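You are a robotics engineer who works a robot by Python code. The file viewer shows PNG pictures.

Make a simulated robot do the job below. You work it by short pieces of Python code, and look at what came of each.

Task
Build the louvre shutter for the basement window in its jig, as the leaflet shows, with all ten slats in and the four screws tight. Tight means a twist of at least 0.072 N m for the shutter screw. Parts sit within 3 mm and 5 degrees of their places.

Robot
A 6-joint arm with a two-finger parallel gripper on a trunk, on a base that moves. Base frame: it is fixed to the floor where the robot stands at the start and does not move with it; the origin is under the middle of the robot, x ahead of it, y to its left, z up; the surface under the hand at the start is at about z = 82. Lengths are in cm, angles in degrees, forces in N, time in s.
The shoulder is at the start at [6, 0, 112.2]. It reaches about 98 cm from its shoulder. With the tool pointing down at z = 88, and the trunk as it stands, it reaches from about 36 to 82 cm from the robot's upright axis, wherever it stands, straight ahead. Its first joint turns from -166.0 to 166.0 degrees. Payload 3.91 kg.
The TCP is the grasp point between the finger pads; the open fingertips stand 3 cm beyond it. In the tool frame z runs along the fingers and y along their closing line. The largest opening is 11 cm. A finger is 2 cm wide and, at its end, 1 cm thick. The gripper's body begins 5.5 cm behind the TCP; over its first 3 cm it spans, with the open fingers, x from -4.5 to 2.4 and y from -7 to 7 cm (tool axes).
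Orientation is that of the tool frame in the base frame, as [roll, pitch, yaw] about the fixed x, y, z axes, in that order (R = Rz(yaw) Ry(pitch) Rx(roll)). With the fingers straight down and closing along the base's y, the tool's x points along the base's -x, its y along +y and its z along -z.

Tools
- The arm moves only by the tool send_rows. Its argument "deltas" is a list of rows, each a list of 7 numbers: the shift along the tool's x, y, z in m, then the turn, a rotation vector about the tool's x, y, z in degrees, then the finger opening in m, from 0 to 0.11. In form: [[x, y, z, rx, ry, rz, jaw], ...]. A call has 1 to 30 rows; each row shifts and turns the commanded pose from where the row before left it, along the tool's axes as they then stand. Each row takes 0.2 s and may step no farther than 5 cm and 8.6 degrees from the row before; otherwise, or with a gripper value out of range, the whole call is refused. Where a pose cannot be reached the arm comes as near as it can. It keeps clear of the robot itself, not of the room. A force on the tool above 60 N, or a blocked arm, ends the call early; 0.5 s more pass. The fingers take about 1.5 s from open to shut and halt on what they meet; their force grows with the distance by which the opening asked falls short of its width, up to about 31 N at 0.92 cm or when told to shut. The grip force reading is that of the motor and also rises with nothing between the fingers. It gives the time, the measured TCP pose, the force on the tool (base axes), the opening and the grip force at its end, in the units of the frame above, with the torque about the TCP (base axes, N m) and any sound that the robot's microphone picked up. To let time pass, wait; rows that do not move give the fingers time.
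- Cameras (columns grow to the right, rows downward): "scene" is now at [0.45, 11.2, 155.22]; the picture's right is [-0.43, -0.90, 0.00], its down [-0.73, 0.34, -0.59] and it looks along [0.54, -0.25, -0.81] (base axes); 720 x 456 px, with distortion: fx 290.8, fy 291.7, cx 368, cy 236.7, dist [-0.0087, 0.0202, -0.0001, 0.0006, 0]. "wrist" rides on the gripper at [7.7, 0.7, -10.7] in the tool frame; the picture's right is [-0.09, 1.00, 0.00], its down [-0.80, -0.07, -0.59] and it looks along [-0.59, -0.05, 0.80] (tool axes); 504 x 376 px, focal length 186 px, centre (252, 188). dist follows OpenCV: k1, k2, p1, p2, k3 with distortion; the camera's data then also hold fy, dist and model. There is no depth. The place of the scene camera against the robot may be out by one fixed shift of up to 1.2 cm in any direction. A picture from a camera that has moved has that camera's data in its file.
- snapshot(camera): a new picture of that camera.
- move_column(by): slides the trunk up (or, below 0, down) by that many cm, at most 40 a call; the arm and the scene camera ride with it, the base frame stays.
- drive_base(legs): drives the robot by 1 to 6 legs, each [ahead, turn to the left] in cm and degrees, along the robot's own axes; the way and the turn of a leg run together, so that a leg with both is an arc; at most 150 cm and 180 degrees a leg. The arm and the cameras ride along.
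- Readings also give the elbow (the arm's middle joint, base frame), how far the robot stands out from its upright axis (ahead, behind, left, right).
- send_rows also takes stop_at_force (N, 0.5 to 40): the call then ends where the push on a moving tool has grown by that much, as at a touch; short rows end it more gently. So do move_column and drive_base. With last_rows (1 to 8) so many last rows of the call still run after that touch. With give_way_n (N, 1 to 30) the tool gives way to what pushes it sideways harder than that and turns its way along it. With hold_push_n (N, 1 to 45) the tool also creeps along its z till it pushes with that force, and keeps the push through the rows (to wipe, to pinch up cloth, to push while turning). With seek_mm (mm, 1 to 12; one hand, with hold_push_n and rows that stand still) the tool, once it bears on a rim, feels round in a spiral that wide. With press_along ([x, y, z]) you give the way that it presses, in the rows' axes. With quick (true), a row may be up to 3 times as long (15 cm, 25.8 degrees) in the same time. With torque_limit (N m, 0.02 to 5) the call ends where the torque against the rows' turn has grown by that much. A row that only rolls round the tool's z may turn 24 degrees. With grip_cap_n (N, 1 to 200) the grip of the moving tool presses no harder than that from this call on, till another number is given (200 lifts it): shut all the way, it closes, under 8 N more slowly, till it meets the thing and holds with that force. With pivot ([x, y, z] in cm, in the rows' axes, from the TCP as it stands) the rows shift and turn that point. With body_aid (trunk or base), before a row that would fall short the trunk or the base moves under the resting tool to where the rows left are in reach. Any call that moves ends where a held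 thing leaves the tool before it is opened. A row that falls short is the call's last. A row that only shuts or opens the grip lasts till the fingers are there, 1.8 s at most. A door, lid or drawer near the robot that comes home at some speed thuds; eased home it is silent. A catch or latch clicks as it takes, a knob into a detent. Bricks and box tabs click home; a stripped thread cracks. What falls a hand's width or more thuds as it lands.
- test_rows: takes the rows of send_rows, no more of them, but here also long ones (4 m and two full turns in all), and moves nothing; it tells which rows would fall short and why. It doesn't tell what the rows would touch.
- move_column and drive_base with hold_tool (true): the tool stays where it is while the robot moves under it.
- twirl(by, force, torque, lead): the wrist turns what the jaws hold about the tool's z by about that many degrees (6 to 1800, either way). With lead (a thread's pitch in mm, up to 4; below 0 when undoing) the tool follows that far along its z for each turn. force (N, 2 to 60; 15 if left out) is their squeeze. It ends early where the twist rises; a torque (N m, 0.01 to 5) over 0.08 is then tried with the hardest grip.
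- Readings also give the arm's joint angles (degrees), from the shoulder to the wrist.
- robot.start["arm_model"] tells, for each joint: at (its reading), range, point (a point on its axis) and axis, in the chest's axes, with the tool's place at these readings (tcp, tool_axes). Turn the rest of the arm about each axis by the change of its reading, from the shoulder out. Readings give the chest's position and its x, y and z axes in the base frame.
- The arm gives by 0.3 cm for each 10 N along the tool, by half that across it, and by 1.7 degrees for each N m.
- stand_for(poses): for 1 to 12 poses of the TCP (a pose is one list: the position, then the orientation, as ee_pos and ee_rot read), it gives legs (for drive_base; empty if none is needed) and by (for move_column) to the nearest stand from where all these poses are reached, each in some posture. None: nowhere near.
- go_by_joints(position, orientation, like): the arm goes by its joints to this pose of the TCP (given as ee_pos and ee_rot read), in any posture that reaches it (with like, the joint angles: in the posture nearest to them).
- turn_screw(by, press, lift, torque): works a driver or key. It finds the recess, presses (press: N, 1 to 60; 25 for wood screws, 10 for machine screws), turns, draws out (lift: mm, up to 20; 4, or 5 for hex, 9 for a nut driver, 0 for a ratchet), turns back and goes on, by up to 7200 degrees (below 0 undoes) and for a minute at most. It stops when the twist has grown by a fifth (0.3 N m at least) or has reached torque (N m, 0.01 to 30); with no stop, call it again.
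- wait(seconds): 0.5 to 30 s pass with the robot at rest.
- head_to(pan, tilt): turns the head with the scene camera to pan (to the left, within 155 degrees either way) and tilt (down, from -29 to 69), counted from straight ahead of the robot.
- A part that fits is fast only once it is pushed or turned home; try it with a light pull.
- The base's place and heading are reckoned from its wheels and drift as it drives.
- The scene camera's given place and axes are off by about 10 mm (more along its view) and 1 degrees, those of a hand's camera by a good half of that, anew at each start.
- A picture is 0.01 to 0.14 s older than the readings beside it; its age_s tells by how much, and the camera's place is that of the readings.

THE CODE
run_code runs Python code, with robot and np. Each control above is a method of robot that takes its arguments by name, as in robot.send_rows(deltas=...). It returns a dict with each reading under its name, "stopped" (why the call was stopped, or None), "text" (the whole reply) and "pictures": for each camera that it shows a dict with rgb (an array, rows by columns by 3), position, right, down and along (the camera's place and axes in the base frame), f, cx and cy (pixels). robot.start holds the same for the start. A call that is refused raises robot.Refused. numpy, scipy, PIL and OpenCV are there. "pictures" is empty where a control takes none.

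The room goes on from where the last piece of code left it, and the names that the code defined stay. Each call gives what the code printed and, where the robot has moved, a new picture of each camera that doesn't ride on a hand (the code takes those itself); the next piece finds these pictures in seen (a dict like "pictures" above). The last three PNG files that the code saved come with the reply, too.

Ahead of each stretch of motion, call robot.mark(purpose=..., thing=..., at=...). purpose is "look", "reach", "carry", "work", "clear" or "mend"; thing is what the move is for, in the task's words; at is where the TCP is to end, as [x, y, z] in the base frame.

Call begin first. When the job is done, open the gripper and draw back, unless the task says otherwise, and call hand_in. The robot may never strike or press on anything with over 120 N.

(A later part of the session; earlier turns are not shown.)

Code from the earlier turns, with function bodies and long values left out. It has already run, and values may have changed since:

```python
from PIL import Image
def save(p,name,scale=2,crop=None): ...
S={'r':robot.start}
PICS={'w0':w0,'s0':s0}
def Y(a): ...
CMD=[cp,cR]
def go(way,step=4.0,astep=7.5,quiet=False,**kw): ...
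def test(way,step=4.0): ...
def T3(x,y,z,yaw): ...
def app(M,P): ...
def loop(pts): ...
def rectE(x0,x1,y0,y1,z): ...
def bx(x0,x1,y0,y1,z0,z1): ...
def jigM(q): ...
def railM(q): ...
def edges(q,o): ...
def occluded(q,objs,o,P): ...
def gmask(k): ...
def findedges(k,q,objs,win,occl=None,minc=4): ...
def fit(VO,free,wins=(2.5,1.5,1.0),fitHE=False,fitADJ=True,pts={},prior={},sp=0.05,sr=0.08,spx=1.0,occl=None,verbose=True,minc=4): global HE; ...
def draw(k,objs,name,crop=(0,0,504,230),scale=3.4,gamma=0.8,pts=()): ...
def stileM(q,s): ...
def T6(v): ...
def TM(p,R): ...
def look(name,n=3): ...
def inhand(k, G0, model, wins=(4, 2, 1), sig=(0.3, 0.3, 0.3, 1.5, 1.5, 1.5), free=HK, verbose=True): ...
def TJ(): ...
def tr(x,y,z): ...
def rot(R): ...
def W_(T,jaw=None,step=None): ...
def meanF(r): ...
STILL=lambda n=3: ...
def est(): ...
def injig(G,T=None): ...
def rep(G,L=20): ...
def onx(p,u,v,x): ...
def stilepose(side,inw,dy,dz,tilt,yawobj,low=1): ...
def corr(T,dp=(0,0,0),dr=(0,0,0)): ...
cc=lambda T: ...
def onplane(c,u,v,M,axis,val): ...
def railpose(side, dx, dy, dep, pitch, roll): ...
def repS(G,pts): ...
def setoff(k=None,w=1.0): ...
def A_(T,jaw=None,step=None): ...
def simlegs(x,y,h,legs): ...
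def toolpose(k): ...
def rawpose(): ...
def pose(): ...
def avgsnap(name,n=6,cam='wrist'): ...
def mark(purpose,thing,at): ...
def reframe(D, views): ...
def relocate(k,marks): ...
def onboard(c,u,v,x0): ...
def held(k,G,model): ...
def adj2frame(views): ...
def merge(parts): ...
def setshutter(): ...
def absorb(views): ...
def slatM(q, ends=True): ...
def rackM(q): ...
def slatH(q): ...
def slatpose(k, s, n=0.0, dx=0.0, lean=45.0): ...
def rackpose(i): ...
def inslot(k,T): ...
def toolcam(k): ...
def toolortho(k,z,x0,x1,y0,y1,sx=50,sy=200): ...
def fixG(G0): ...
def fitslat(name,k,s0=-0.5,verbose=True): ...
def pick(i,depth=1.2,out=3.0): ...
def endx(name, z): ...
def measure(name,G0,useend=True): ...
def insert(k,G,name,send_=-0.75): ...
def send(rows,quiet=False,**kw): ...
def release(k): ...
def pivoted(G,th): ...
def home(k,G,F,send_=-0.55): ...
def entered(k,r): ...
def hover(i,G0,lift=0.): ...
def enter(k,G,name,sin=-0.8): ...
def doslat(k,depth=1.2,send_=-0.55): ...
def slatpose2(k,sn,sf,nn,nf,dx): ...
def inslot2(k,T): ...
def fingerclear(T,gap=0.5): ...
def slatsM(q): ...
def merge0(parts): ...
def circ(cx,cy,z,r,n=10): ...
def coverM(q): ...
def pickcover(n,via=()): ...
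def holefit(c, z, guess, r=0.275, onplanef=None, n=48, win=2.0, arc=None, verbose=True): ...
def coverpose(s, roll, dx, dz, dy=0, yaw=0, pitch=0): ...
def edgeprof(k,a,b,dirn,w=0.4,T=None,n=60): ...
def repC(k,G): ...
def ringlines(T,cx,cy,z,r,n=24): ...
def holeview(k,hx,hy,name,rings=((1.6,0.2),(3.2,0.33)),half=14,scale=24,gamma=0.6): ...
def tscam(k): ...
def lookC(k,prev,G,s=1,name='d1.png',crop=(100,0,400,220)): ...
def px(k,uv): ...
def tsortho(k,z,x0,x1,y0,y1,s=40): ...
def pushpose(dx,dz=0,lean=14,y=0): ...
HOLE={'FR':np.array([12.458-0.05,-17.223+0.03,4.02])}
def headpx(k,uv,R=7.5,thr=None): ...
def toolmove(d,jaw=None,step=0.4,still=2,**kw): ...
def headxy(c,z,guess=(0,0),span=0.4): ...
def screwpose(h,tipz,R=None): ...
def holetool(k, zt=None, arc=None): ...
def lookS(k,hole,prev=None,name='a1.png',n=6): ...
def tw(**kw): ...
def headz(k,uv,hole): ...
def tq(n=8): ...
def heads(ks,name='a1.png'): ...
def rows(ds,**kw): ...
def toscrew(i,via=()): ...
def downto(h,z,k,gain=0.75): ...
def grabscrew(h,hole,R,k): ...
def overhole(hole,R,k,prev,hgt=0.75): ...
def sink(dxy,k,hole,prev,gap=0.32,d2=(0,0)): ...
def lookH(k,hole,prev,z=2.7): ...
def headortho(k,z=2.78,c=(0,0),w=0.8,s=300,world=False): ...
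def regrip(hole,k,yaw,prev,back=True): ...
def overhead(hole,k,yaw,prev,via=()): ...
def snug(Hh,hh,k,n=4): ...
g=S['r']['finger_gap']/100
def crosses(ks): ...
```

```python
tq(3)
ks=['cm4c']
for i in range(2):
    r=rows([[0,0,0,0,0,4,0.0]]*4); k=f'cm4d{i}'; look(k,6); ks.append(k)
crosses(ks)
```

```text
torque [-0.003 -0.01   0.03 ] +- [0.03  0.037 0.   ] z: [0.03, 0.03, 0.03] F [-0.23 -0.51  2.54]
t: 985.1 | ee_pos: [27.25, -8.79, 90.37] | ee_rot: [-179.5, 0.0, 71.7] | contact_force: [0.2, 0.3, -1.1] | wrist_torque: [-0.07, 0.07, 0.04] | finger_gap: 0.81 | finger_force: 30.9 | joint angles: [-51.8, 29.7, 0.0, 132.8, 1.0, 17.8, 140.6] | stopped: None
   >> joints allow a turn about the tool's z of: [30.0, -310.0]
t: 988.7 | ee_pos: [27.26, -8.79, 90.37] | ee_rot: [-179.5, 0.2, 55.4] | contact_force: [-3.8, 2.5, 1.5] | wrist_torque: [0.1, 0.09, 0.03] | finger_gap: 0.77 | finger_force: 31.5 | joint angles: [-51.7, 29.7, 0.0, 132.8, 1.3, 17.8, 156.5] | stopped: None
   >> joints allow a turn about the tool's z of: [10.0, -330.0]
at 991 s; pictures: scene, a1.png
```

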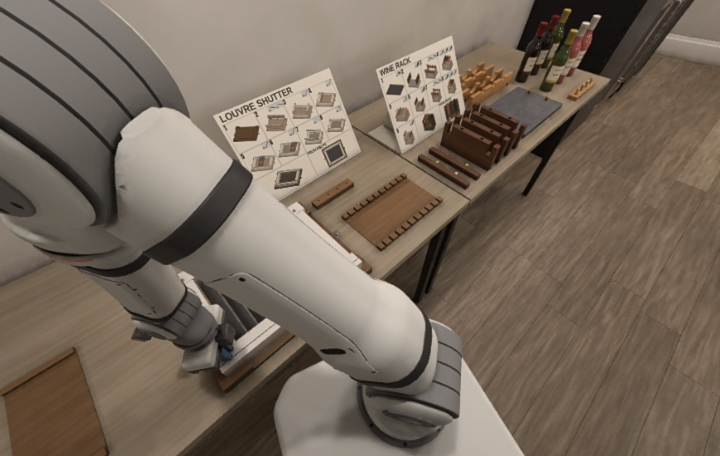

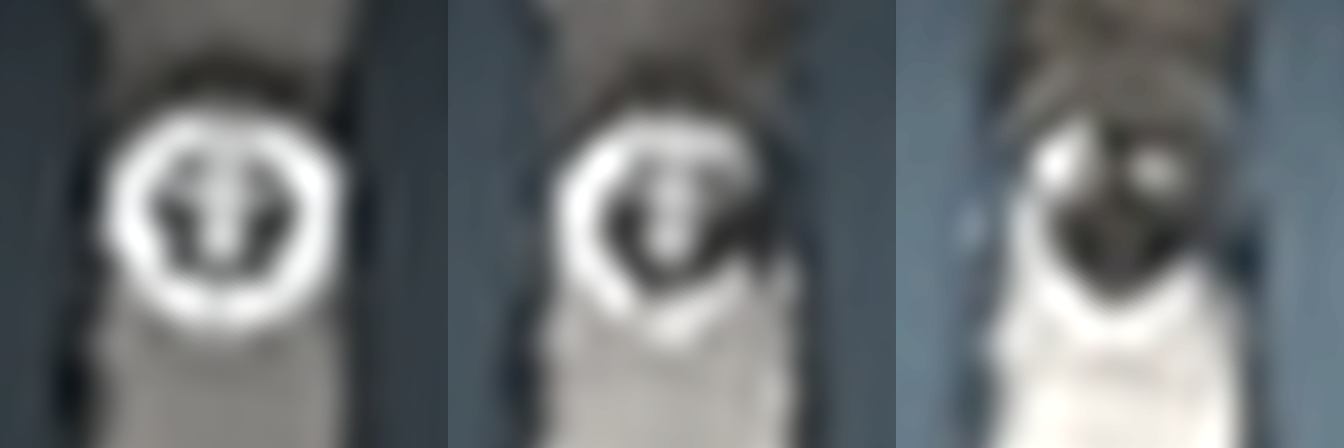

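```python
r=rows([[0,0,0,0,0,0,0.015],[0]*6+[0.015]]+[[0,0,0,0,0,-20,0.015]]*5+[[0]*6+[0.015]])
tq(2)
lookH('cn4','NL','sx4',z=2.75); crosses(['cn4']); save(PICS['cn4'],'a2.png',3,crop=(100,40,420,220))
```

```text
t: 997.5 | ee_pos: [27.28, -8.81, 90.36] | ee_rot: [-179.9, -0.1, 155.5] | contact_force: [0.2, 0.0, 0.4] | wrist_torque: [0.02, 0.05, -0.02] | finger_gap: 1.48 | finger_force: 0.0 | joint angles: [-51.9, 29.7, 0.0, 133.0, -0.3, 17.5, 58.1] | stopped: None
   >> joints allow a turn about the tool's z of: [110.0, -230.0]
torque [-0.015  0.005  0.005] +- [0.004 0.011 0.004] z: [0.01, 0.0] F [-0.1  -0.13  0.25]
head in tool [15.681  0.     0.06 ]
cn4 head over cover 0.441 side [-0.012 -0.024] tool z over cover 3.004 reading 3.081
at 999 s; pictures: scene, a1.png, a2.png
```

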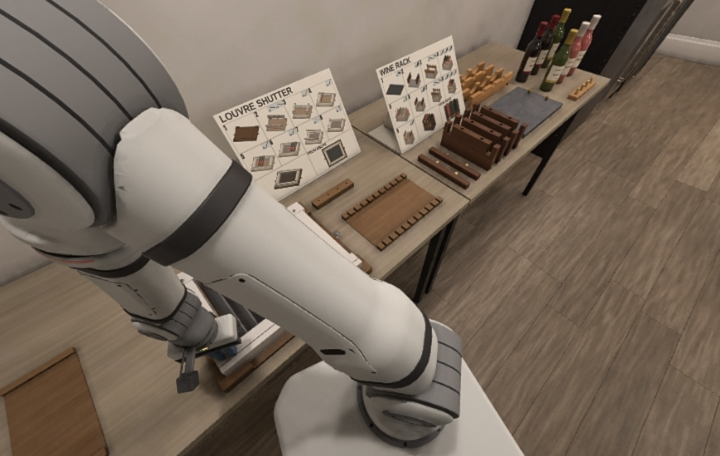

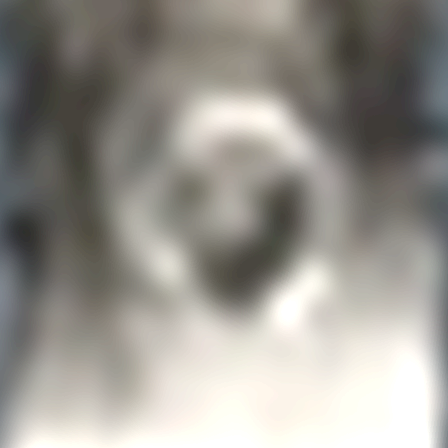

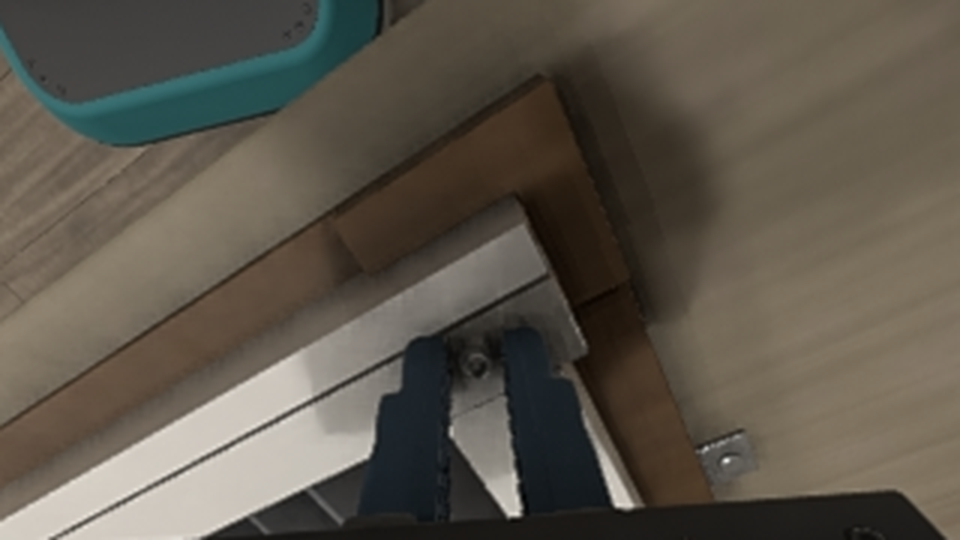

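```python
r=rows([[0,0,0,0,0,0,0.0],[0]*7]); look('co4',6); ks=['co4']
for i in range(3):
    r=rows([[0,0,0,0,0,5,0.0]]*4); k=f'co4{i}'; look(k,6); ks.append(k)
    if r['wrist_torque'][2]>0.13: break
ims=[headortho(k,z=2.7,w=0.7,s=260) for k in ks]
ims=[np.clip((im/max(40,np.percentile(im[100:270,100:270],99)))**0.8*255,0,255).astype(np.uint8) for im in ims]
Image.fromarray(np.hstack(ims)).save('a1.png')
```

```text
t: 999.5 | ee_pos: [27.33, -8.8, 90.37] | ee_rot: [-179.8, 0.1, 155.3] | contact_force: [1.0, 0.5, 1.1] | wrist_torque: [-0.05, 0.01, 0.01] | finger_gap: 0.81 | finger_force: 30.6 | joint angles: [-51.9, 29.7, 0.0, 132.9, -0.3, 17.6, 58.3] | stopped: None
   >> mean force: [0.03, 0.32, 1.13] / joints allow a turn about the tool's z of: [110.0, -230.0]
t: 1000.7 | ee_pos: [27.3, -8.79, 90.37] | ee_rot: [-179.7, 0.0, 135.5] | contact_force: [-1.1, -3.7, 0.4] | wrist_torque: [-0.09, 0.05, 0.04] | finger_gap: 0.81 | finger_force: 31.7 | joint angles: [-52.0, 29.7, 0.0, 132.8, -0.3, 17.8, 78.2] | stopped: None
   >> joints allow a turn about the tool's z of: [90.0, -250.0]
t: 1001.8 | ee_pos: [27.29, -8.8, 90.37] | ee_rot: [-179.7, 0.0, 115.8] | contact_force: [-0.1, -2.4, 9.9] | wrist_torque: [-0.02, -0.02, 0.04] | finger_gap: 0.78 | finger_force: 30.9 | joint angles: [-51.9, 29.7, 0.0, 132.8, 0.1, 17.8, 97.4] | stopped: None
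   >> joints allow a turn about the tool's z of: [70.0, -270.0]
t: 1004.2 | ee_pos: [27.27, -8.8, 90.37] | ee_rot: [-179.8, -0.1, 95.7] | contact_force: [-0.4, 0.2, -0.3] | wrist_torque: [-0.02, 0.04, 0.05] | finger_gap: 0.78 | finger_force: 31.4 | joint angles: [-51.8, 29.7, 0.0, 132.9, 0.6, 17.6, 116.9] | stopped: None
   >> joints allow a turn about the tool's z of: [50.0, -290.0]
at 1004 s; pictures: scene, a1.png
```

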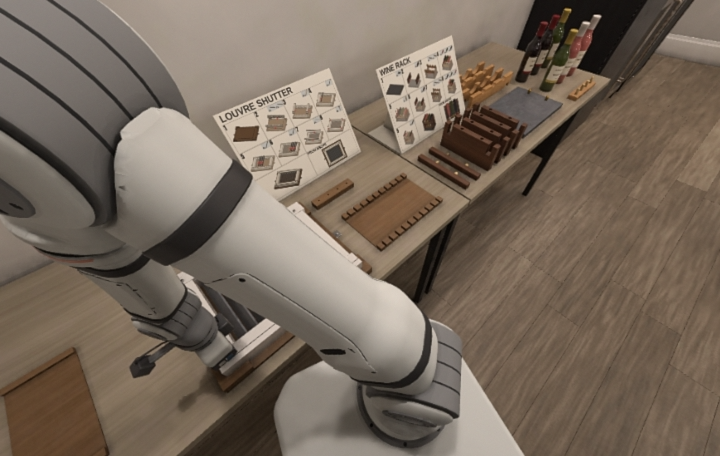

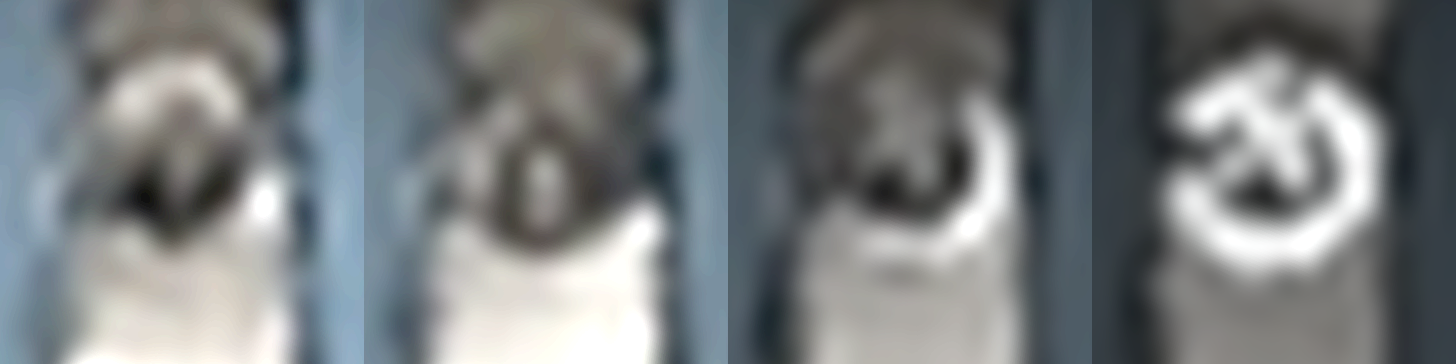

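```python
def stroke(k,back=80,rate=10):
    n=int(np.ceil(back/20))
    r=rows([[0,0,0,0,0,0,0.015]]+[[0,0,0,0,0,-back/n,0.015]]*n+[[0]*6+[0.015]]+[[0]*7]*2+[[0,0,0,0,0,rate,0.0]]*int(back/rate))
    look(k,8); print('over cover',PICS[k]['tp'][0][2]-87.24)
def crosses(ks,z=2.7):
    ims=[headortho(k,z=z,w=0.7,s=300) for k in ks]
    ims=[np.clip((im/max(40,np.percentile(im[110:310,110:310],99)))**0.9*255,0,255).astype(np.uint8) for im in ims]
    Image.fromarray(np.hstack(ims)).save('a1.png')
stroke('cp4'); crosses(['co42','cp4'])
```

```text
t: 1009.0 | ee_pos: [27.18, -8.85, 90.44] | ee_rot: [-179.8, 0.4, 95.3] | contact_force: [0.1, -0.4, 3.7] | wrist_torque: [-0.01, 0.01, 0.06] | finger_gap: 0.76 | finger_force: 31.0 | joint angles: [-51.9, 29.6, 0.0, 132.9, -0.5, 17.8, 118.4] | stopped: None
   >> joints allow a turn about the tool's z of: [50.0, -290.0]
over cover 3.2058572006139627
at 1009 s; pictures: scene, a1.png
```

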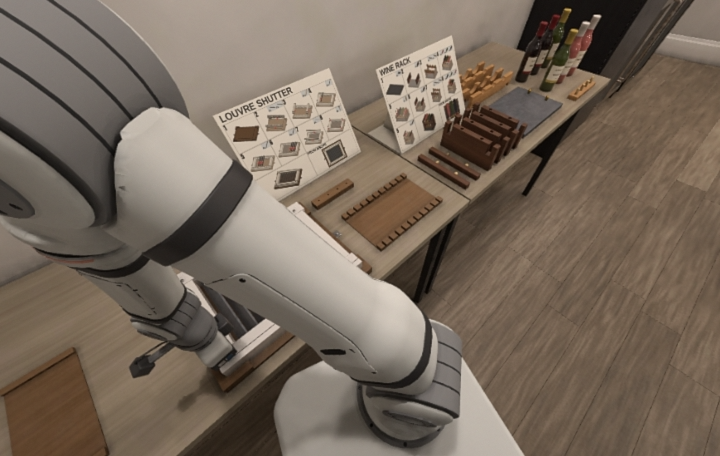

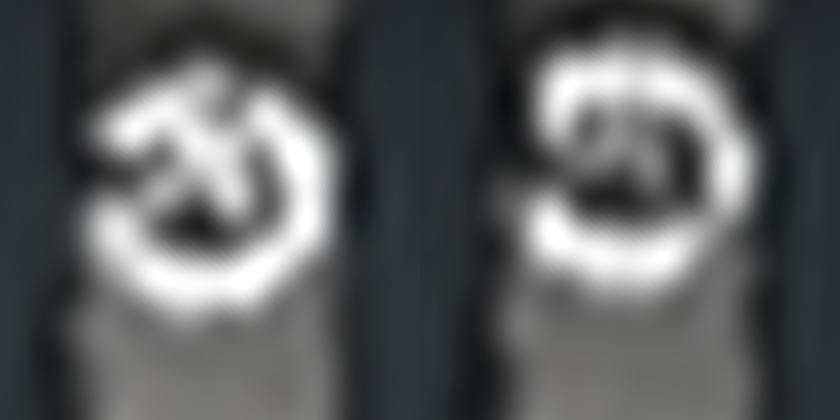

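```python
r=rows([[0,0,0,0,0,0,0.014],[0,0,0.0005,0,0,-15,0.014],[0,0,0.0005,0,0,-15,0.014],[0]*6+[0.014],[0]*7,[0]*7])
look('cq4',6); print('over cover',PICS['cq4']['tp'][0][2]-87.24)
for i in range(4): r=rows([[0,0,0,0,0,2.5,0.0]]*3,torque_limit=0.25)
look('cr4',8); crosses(['co42','cp4','cr4'])
```

```text
t: 1011.1 | ee_pos: [27.31, -8.85, 90.41] | ee_rot: [-179.7, -0.1, 125.6] | contact_force: [1.1, -2.1, 5.9] | wrist_torque: [0.02, -0.1, 0.04] | finger_gap: 0.73 | finger_force: 30.5 | joint angles: [-51.8, 29.7, 0.0, 132.9, 0.0, 17.6, 87.5] | stopped: None
   >> mean force: [0.9, -1.42, 4.75] / joints allow a turn about the tool's z of: [80.0, -260.0]
over cover 3.1101878956678206
t: 1014.5 | ee_pos: [27.31, -8.87, 90.41] | ee_rot: [-179.8, 0.1, 118.3] | contact_force: [1.2, -1.7, 7.2] | wrist_torque: [0.02, -0.07, 0.02] | finger_gap: 0.73 | finger_force: 31.2 | joint angles: [-51.8, 29.7, 0.0, 132.9, 0.0, 17.6, 94.8] | stopped: None
   >> joints allow a turn about the tool's z of: [80.0, -270.0]
t: 1015.6 | ee_pos: [27.26, -8.85, 90.41] | ee_rot: [-179.8, 0.2, 110.8] | contact_force: [2.2, -5.7, 10.1] | wrist_torque: [-0.13, -0.26, 0.01] | finger_gap: 0.73 | finger_force: 31.2 | joint angles: [-52.0, 29.7, 0.0, 132.9, -0.4, 17.6, 103.1] | stopped: None
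   >> joints allow a turn about the tool's z of: [70.0, -270.0]
t: 1016.7 | ee_pos: [27.22, -8.79, 90.48] | ee_rot: [-179.8, 0.0, 103.2] | contact_force: [1.6, -1.4, 6.6] | wrist_torque: [0.0, -0.11, 0.01] | finger_gap: 0.78 | finger_force: 30.9 | joint angles: [-51.9, 29.7, 0.0, 133.0, 0.4, 17.6, 109.7] | stopped: None
   >> joints allow a turn about the tool's z of: [60.0, -280.0]
t: 1018.0 | ee_pos: [27.22, -8.82, 90.47] | ee_rot: [-179.9, -0.1, 95.6] | contact_force: [1.1, 0.2, 0.1] | wrist_torque: [0.0, 0.07, 0.01] | finger_gap: 0.79 | finger_force: 31.3 | joint angles: [-51.8, 29.6, 0.0, 133.1, 0.4, 17.4, 117.4] | stopped: None
   >> joints allow a turn about the tool's z of: [50.0, -290.0]
at 1018 s; pictures: scene, a1.png
```

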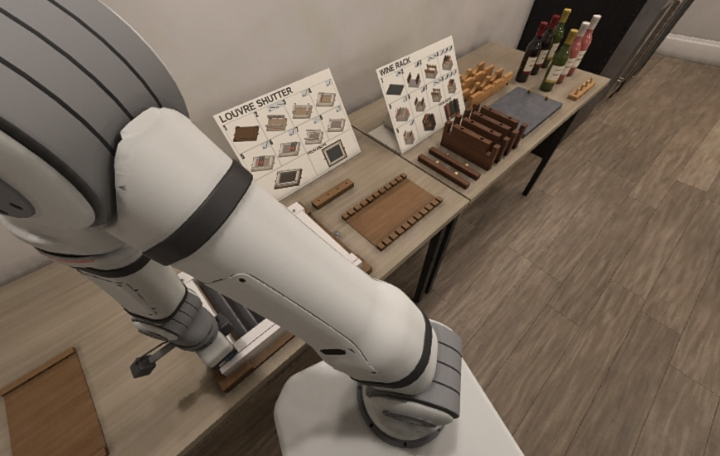

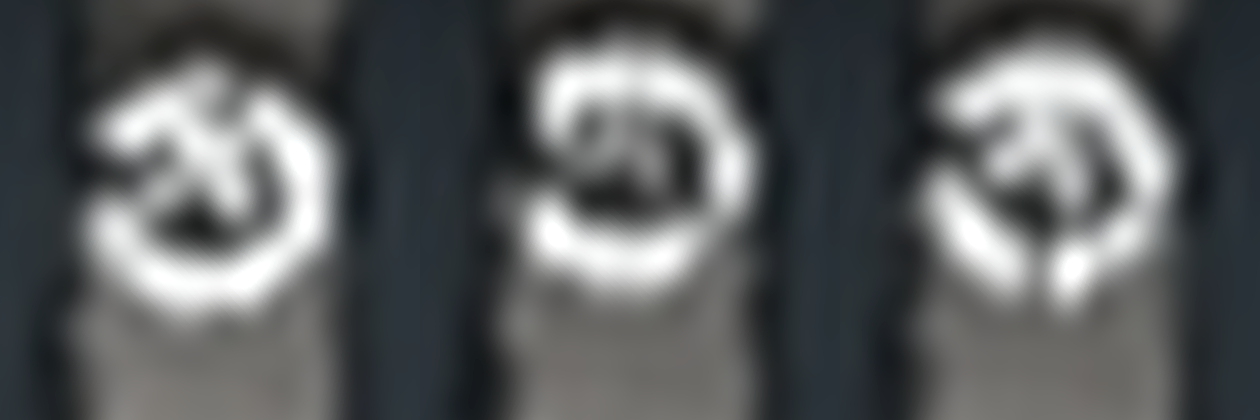

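```python
r=rows([[0,0,0,0,0,0,0.015],[0]*6+[0.015]]+[[0,0,0,0,0,-20,0.015]]*3+[[0]*6+[0.015]]*2)
for i in range(5):
    r=rows([[0,0,0.0008,0,0,0,0.015]]+[[0]*6+[0.015]]*3)
    avgsnap('_',1); print('   z',toolpose('_')[0][2]-87.24)
    if meanF(r)[2]>2.0: break
lookH('cs4','NL','cn4',z=2.65)
```

```text
t: 1020.5 | ee_pos: [27.27, -8.78, 90.47] | ee_rot: [180.0, -0.2, 155.9] | contact_force: [-1.4, 1.3, 4.9] | wrist_torque: [0.04, 0.09, -0.06] | finger_gap: 1.47 | finger_force: 0.1 | joint angles: [-51.8, 29.7, 0.0, 132.9, 0.5, 17.5, 57.0] | stopped: None
   >> mean force: [-1.23, 0.5, 3.34] / joints allow a turn about the tool's z of: [110.0, -230.0]
t: 1021.5 | ee_pos: [27.27, -8.77, 90.46] | ee_rot: [-179.9, -0.1, 155.9] | contact_force: [0.2, -0.4, 5.6] | wrist_torque: [-0.02, 0.05, -0.02] | finger_gap: 1.47 | finger_force: 0.1 | joint angles: [-51.8, 29.7, 0.0, 132.9, 0.3, 17.5, 57.2] | stopped: None
   >> mean force: [-0.13, 0.04, 6.67] / joints allow a turn about the tool's z of: [110.0, -230.0]
   z 3.12515951940199
head in tool [12.068 -0.1    0.02 ]
cs4 head over cover 0.639 side [-0.025 -0.053] tool z over cover 3.011 reading 3.125
at 1022 s; pictures: scene, a1.png
```

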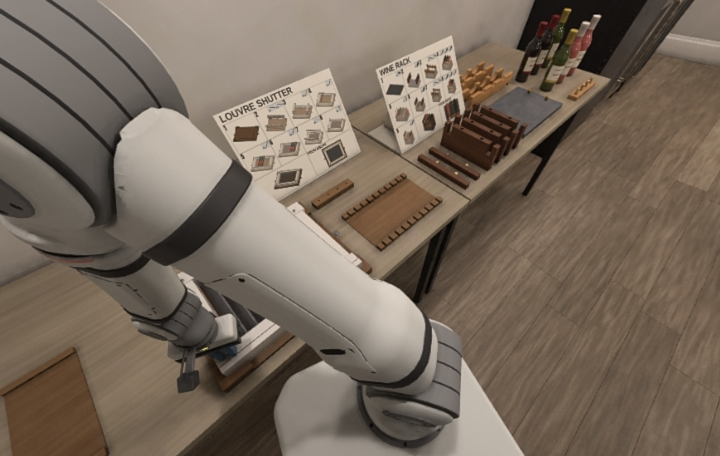

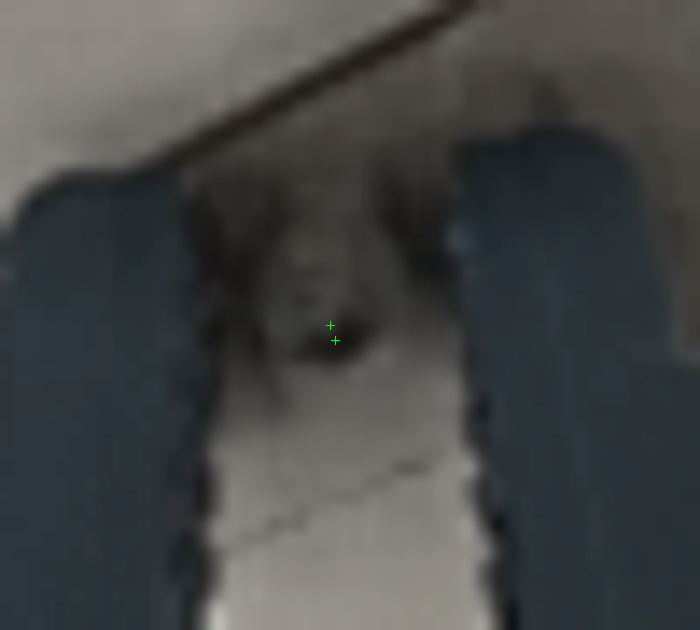

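```python
r=rows([[0,0,-0.0012,0,0,0,0.015]]*2+[[0]*6+[0.015]]*3)
if meanF(r)[2]>0.9: r=rows([[0,0,-0.0005,0,0,0,0.015]]+[[0]*6+[0.015]]*3)
r=tw(by=240,force=31,lead=0.01,torque=0.2)
look('ct4',8); print('over cover',PICS['ct4']['tp'][0][2]-87.24); crosses(['cr4','ct4'])
```

```text
t: 1022.6 | ee_pos: [27.34, -8.92, 90.45] | ee_rot: [-179.8, -0.1, 155.6] | contact_force: [0.1, 0.3, 0.5] | wrist_torque: [0.01, 0.02, 0.04] | finger_gap: 1.47 | finger_force: 0.1 | joint angles: [-51.8, 29.6, 0.0, 133.0, 0.2, 17.5, 57.5] | stopped: None
   >> mean force: [-0.09, -0.43, 0.24] / joints allow a turn about the tool's z of: [110.0, -230.0]
t: 1041.1 | ee_pos: [27.29, -8.69, 90.5] | ee_rot: [180.0, 0.4, 95.6] | contact_force: [0.3, -0.2, 0.3] | wrist_torque: [0.0, -0.01, -0.01] | finger_gap: 1.56 | finger_force: 0.0 | joint angles: [-52.1, 29.6, 0.0, 132.9, -1.1, 17.7, 119.1] | stopped: None
   >> mean force: [-0.13, -0.1, 0.25] / fingers rolled: 240.0 / strokes: 3
   dz 0.04999999999999716
over cover 3.2062175780521613
at 1041 s; pictures: scene, a1.png
```

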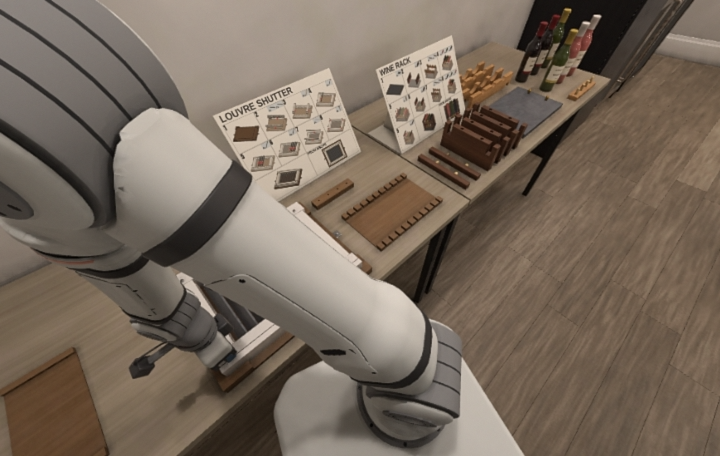

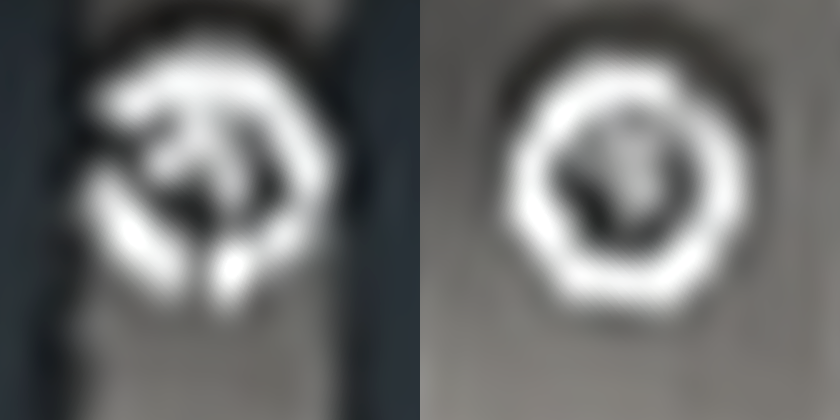

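```python
g=0.015
r=rows([[0,0,0,0,0,-3,g]]*16,torque_limit=0.04)
r=rows([[0,0,0.0004,0,0,0,g],[0]*6+[g],[0]*7,[0]*7,[0]*7])
look('cu4',8)
for lim in(0.09,0.11):
    r=rows([[0,0,0,0,0,2.5,0.0]]*10,torque_limit=lim)
look('cv4',8); crosses(['ct4','cu4','cv4'])
```

```text
t: 1044.8 | ee_pos: [27.26, -8.64, 90.49] | ee_rot: [-179.8, 0.1, 143.2] | contact_force: [-0.3, -0.1, -0.2] | wrist_torque: [-0.02, -0.02, -0.02] | finger_gap: 1.56 | finger_force: 0.0 | joint angles: [-52.1, 29.6, 0.0, 132.9, -0.5, 17.7, 70.9] | stopped: None
   >> joints allow a turn about the tool's z of: [100.0, -240.0]
t: 1046.3 | ee_pos: [27.3, -8.66, 90.51] | ee_rot: [-179.8, 0.1, 143.7] | contact_force: [0.2, 0.4, 1.0] | wrist_torque: [-0.01, -0.02, 0.03] | finger_gap: 0.74 | finger_force: 31.2 | joint angles: [-52.0, 29.6, 0.0, 132.9, -0.5, 17.8, 70.3] | stopped: None
   >> mean force: [0.31, 0.22, 0.35] / joints allow a turn about the tool's z of: [100.0, -240.0]
t: 1048.7 | ee_pos: [27.31, -8.7, 90.51] | ee_rot: [-179.9, 0.1, 129.6] | contact_force: [-0.4, -0.3, 0.6] | wrist_torque: [0.03, 0.01, -0.01] | finger_gap: 0.71 | finger_force: 30.9 | joint angles: [-51.9, 29.6, 0.0, 132.9, -0.2, 17.6, 84.0] | stopped: stopped in row 6: the torque grew by the amount asked; the commanded pose is now the measured one
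   >> joints allow a turn about the tool's z of: [90.0, -250.0] / stopped in row 6: the torque grew by the amount asked; the commanded pose is now the measured one
t: 1049.7 | ee_pos: [27.32, -8.7, 90.51] | ee_rot: [-179.8, 0.0, 127.1] | contact_force: [-0.5, 0.1, -0.2] | wrist_torque: [0.03, 0.02, -0.02] | finger_gap: 0.71 | finger_force: 30.8 | joint angles: [-51.9, 29.6, 0.0, 132.9, -0.2, 17.7, 86.4] | stopped: stopped in row 3: the torque grew by the amount asked; the commanded pose is now the measured one
   >> joints allow a turn about the tool's z of: [80.0, -260.0] / stopped in row 3: the torque grew by the amount asked; the commanded pose is now the measured one
at 1050 s; pictures: scene, a1.png
```

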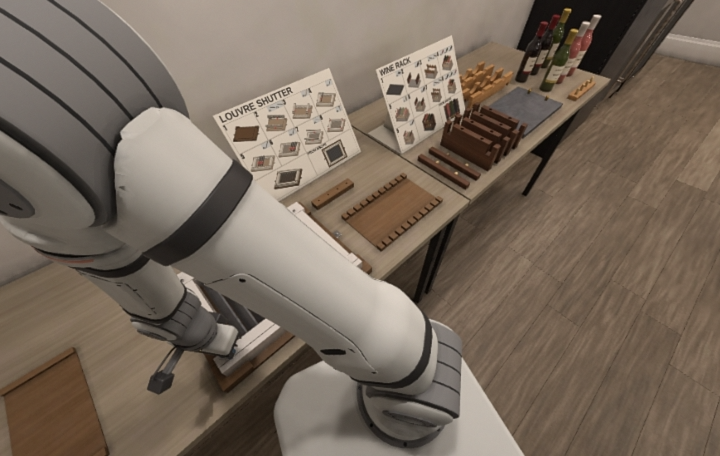

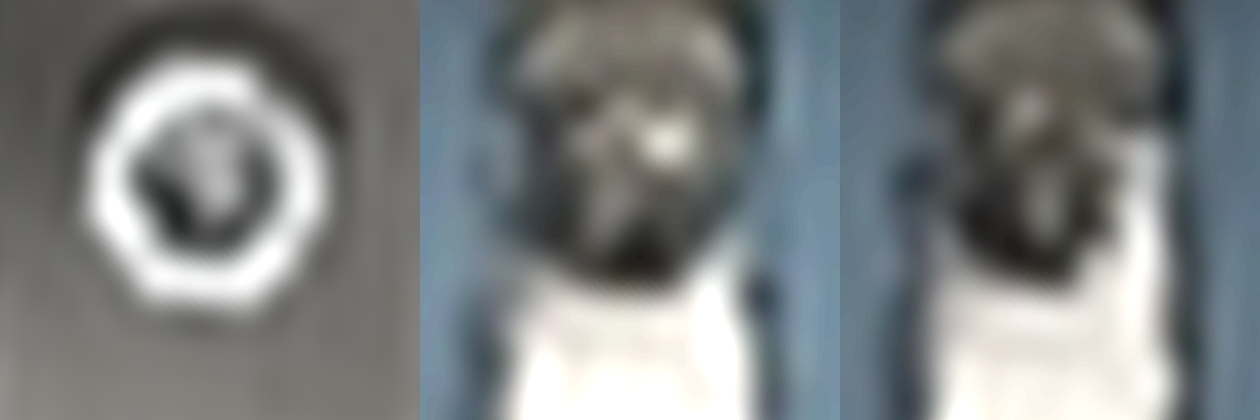

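```python
mark('clear','screw',pose()[0]+[0,0,1.5])
go([(None,None,1.7),(CMD[0]+[0,0,1.3],None,1.8,1.3)],quiet=True)
HOLE['NR']=np.array([-12.19,-17.22,4.02])
Hh,hh=overhead('NR','ck2',-70,'su2')
```

```text
t: 1053.3 | ee_pos: [27.29, -43.24, 91.13] | ee_rot: [179.9, 0.0, 110.1] | contact_force: [-0.2, 1.1, 1.0] | wrist_torque: [0.01, 0.01, 0.0] | finger_gap: 1.71 | finger_force: 0.1 | joint angles: [5.1, 26.5, 0.0, 138.7, 0.2, 14.7, 46.1] | stopped: None
   >> mean force: [0.5, 0.08, 0.02] / joints allow a turn about the tool's z of: [120.0, -220.0]
   meas-cmd [ 0.135 -0.085  0.09 ] [ 0.035 -0.094  0.503]
hole in tool [ 0.233 -0.135  3.72 ] head [41.153  0.18  -0.18 ] reading 3.8123789084849165
at 1053 s; pictures: scene, a1.png
```

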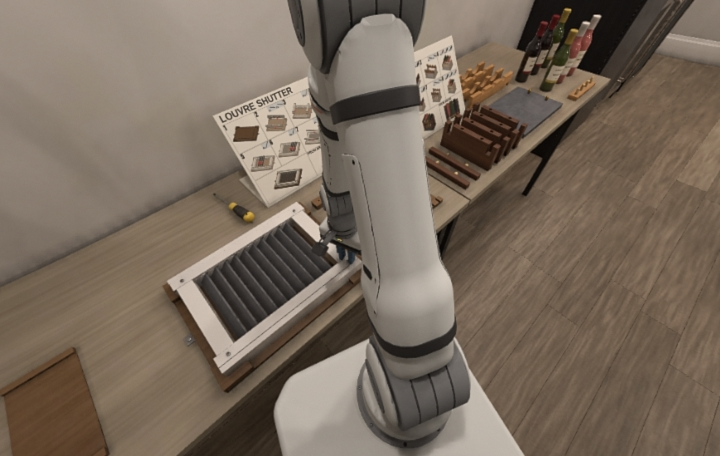

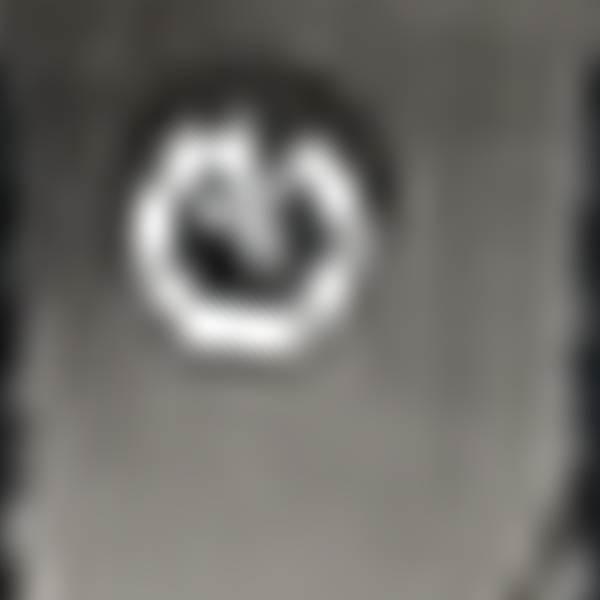

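```python
r=go([(CMD[0]+CMD[1]@np.array([0.14,-0.12,0.62]),None,1.5,0.22)]+STILL(3),stop_at_force=4)
mark('work','screw',pose()[0])
r=rows([[0,0,0,0,0,0,0.0],[0]*7,[0]*7]); look('cl2a',8); print('over cover',PICS['cl2a']['tp'][0][2]-87.24)
r=rows([[0,0,0,0,0,3,0.0]]*24,torque_limit=0.11)
look('cl2b',8); crosses(['cl2a','cl2b'])
```

```text
t: 1054.6 | ee_pos: [27.06, -43.12, 90.5] | ee_rot: [179.9, 0.0, 109.7] | contact_force: [-0.3, -0.5, 0.6] | wrist_torque: [0.02, 0.0, -0.02] | finger_gap: 1.52 | finger_force: 0.0 | joint angles: [5.0, 27.4, 0.0, 139.0, 0.1, 13.5, 46.6] | stopped: None
   >> mean force: [0.33, -0.02, 0.38] / joints allow a turn about the tool's z of: [120.0, -220.0]
   meas-cmd [ 0.064 -0.057  0.08 ] [ 0.034 -0.094  0.103]
t: 1056.0 | ee_pos: [27.02, -43.14, 90.52] | ee_rot: [180.0, 0.0, 109.7] | contact_force: [-1.7, -0.1, 0.0] | wrist_torque: [0.03, 0.05, 0.0] | finger_gap: 0.76 | finger_force: 31.5 | joint angles: [5.0, 27.4, 0.0, 139.0, -0.1, 13.6, 46.9] | stopped: None
   >> mean force: [-1.31, -0.59, 0.79] / joints allow a turn about the tool's z of: [120.0, -220.0]
over cover 3.200757958452215
t: 1058.9 | ee_pos: [27.0, -43.09, 90.48] | ee_rot: [-179.9, 0.3, 90.2] | contact_force: [-0.3, -0.2, 0.1] | wrist_torque: [-0.01, 0.05, -0.02] | finger_gap: 0.76 | finger_force: 30.8 | joint angles: [4.8, 27.4, 0.0, 139.0, -1.1, 13.6, 67.5] | stopped: stopped in row 8: the torque grew by the amount asked; the commanded pose is now the measured one
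   >> joints allow a turn about the tool's z of: [100.0, -240.0] / stopped in row 8: the torque grew by the amount asked; the commanded pose is now the measured one
at 1062 s; pictures: scene, a1.png
```

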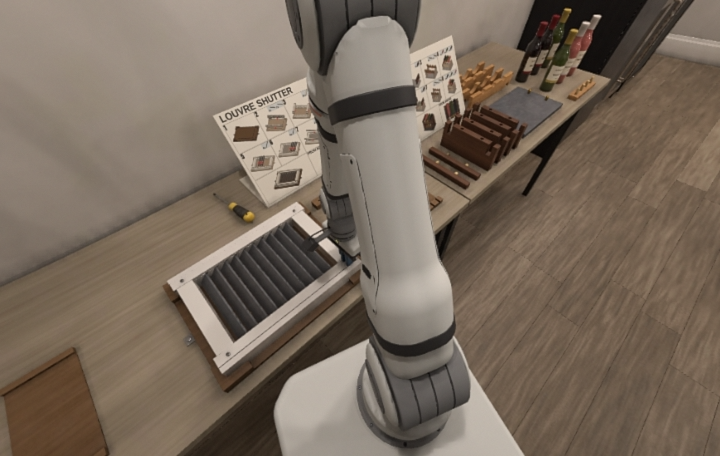

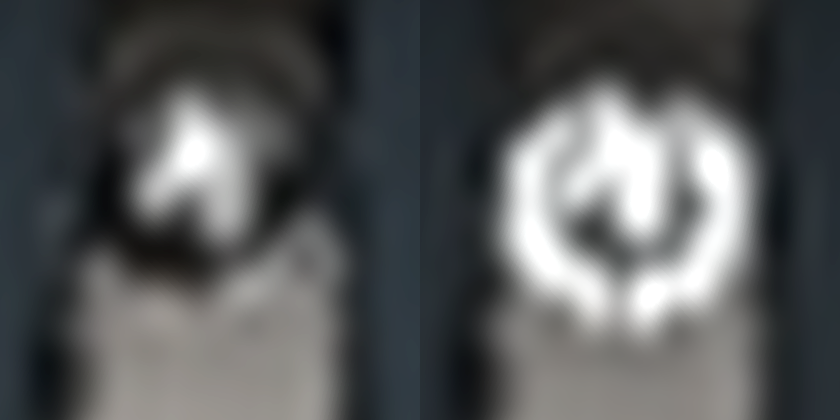

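```python
ks=['cl2b']
for i in range(2):
    r=rows([[0,0,0,0,0,5,0.0]]*6); k=f'cl2c{i}'; look(k,6); ks.append(k)
crosses(ks)
```

```text
t: 1063.4 | ee_pos: [27.0, -43.12, 90.48] | ee_rot: [-180.0, 0.1, 60.2] | contact_force: [-0.3, -1.6, -0.9] | wrist_torque: [-0.01, 0.04, 0.01] | finger_gap: 0.76 | finger_force: 30.5 | joint angles: [4.9, 27.4, 0.0, 139.0, -0.9, 13.7, 97.2] | stopped: None
   >> joints allow a turn about the tool's z of: [70.0, -270.0]
t: 1067.4 | ee_pos: [26.96, -43.1, 90.48] | ee_rot: [179.8, 0.5, 30.2] | contact_force: [-0.4, 0.5, -0.8] | wrist_torque: [0.02, -0.04, 0.04] | finger_gap: 0.78 | finger_force: 30.9 | joint angles: [4.8, 27.3, 0.0, 139.0, -1.7, 13.7, 128.3] | stopped: None
   >> joints allow a turn about the tool's z of: [40.0, -300.0]
at 1068 s; pictures: scene, a1.png
```

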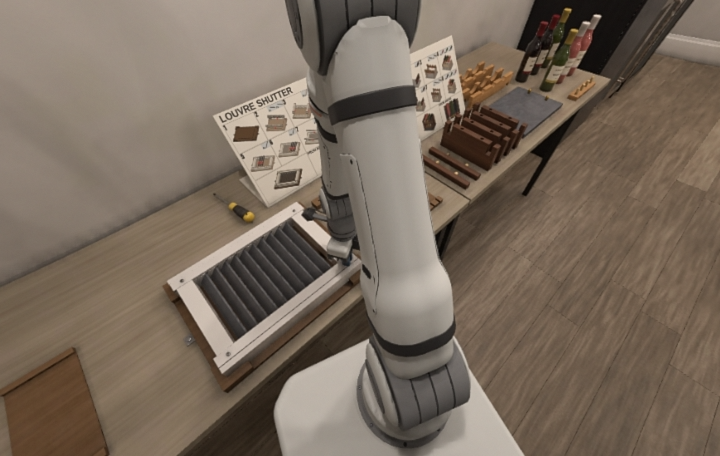

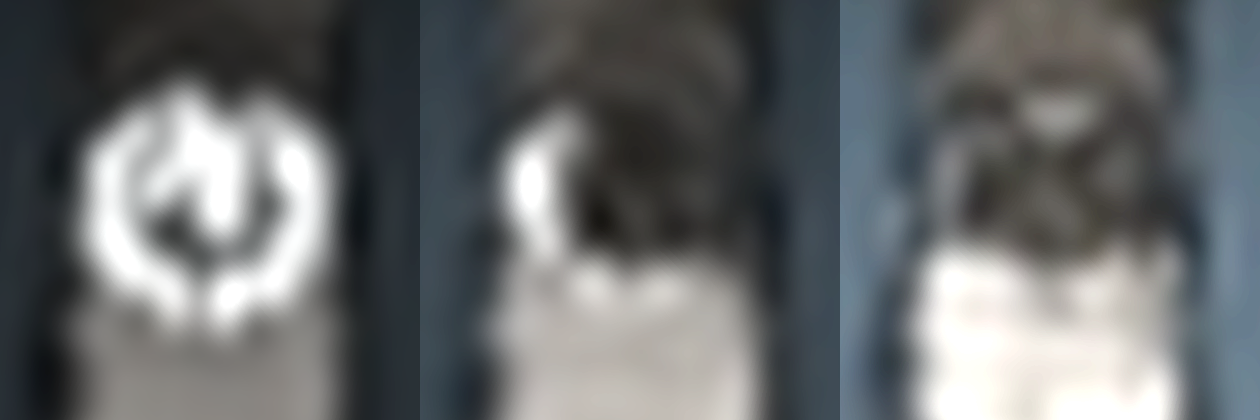

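```python
for lim in(0.11,0.14):
    r=rows([[0,0,0,0,0,2.5,0.0]]*6,torque_limit=lim)
look('cl2d',8); crosses(['cl2c1','cl2d'])
```

```text
t: 1069.1 | ee_pos: [26.95, -43.09, 90.47] | ee_rot: [179.7, 0.3, 23.6] | contact_force: [-0.3, -1.2, 0.5] | wrist_torque: [0.04, 0.01, -0.01] | finger_gap: 0.78 | finger_force: 30.5 | joint angles: [4.8, 27.3, 0.0, 139.2, -1.3, 13.4, 134.4] | stopped: stopped in row 4: the torque grew by the amount asked; the commanded pose is now the measured one
   >> joints allow a turn about the tool's z of: [40.0, -310.0] / stopped in row 4: the torque grew by the amount asked; the commanded pose is now the measured one
t: 1071.3 | ee_pos: [26.97, -43.01, 90.4] | ee_rot: [179.6, 0.0, 8.8] | contact_force: [0.6, 0.2, 0.1] | wrist_torque: [0.0, 0.0, 0.02] | finger_gap: 0.77 | finger_force: 31.1 | joint angles: [4.8, 27.2, 0.0, 139.2, -1.2, 13.4, 149.1] | stopped: None
   >> joints allow a turn about the tool's z of: [20.0, -320.0]
at 1071 s; pictures: scene, a1.png
```

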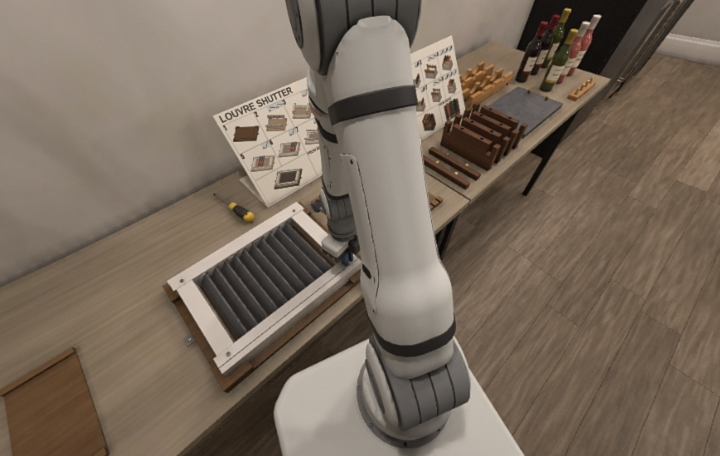

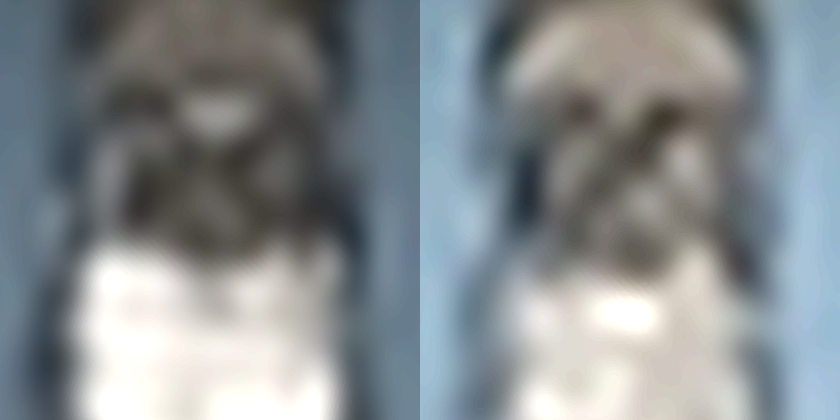

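```python
tgt=np.array([33.0,-55.0,107.0]); mark('clear','shutter',tgt)
go([(None,None,1.8),(CMD[0]+[0,0,2.0],None,2.6,1.2),(tgt,Y(-130),6.0,3.5)]+STILL(2))
p=avgsnap('fin',8,'scene'); save(p,'a1.png',5,crop=(130,170,410,410))
look('finw',6); save(PICS['finw'],'a2.png',3,crop=(0,0,504,240))
```

```text
t: 1073.9 | ee_pos: [31.81, -55.24, 106.93] | ee_rot: [-179.9, 0.1, 49.6] | contact_force: [-1.0, -0.2, 0.6] | wrist_torque: [0.03, 0.04, 0.03] | finger_gap: 5.94 | finger_force: 0.1 | joint angles: [17.0, 15.6, 0.0, 117.1, -0.2, 47.5, 94.9] | stopped: None
   >> mean force: [-0.1, -0.63, 0.31] / joints allow a turn about the tool's z of: [70.0, -260.0]
   meas-cmd [ 0.107 -0.208 -0.07 ] [-0.012  0.141  0.003]
at 1074 s; pictures: scene, a1.png, a2.png
```

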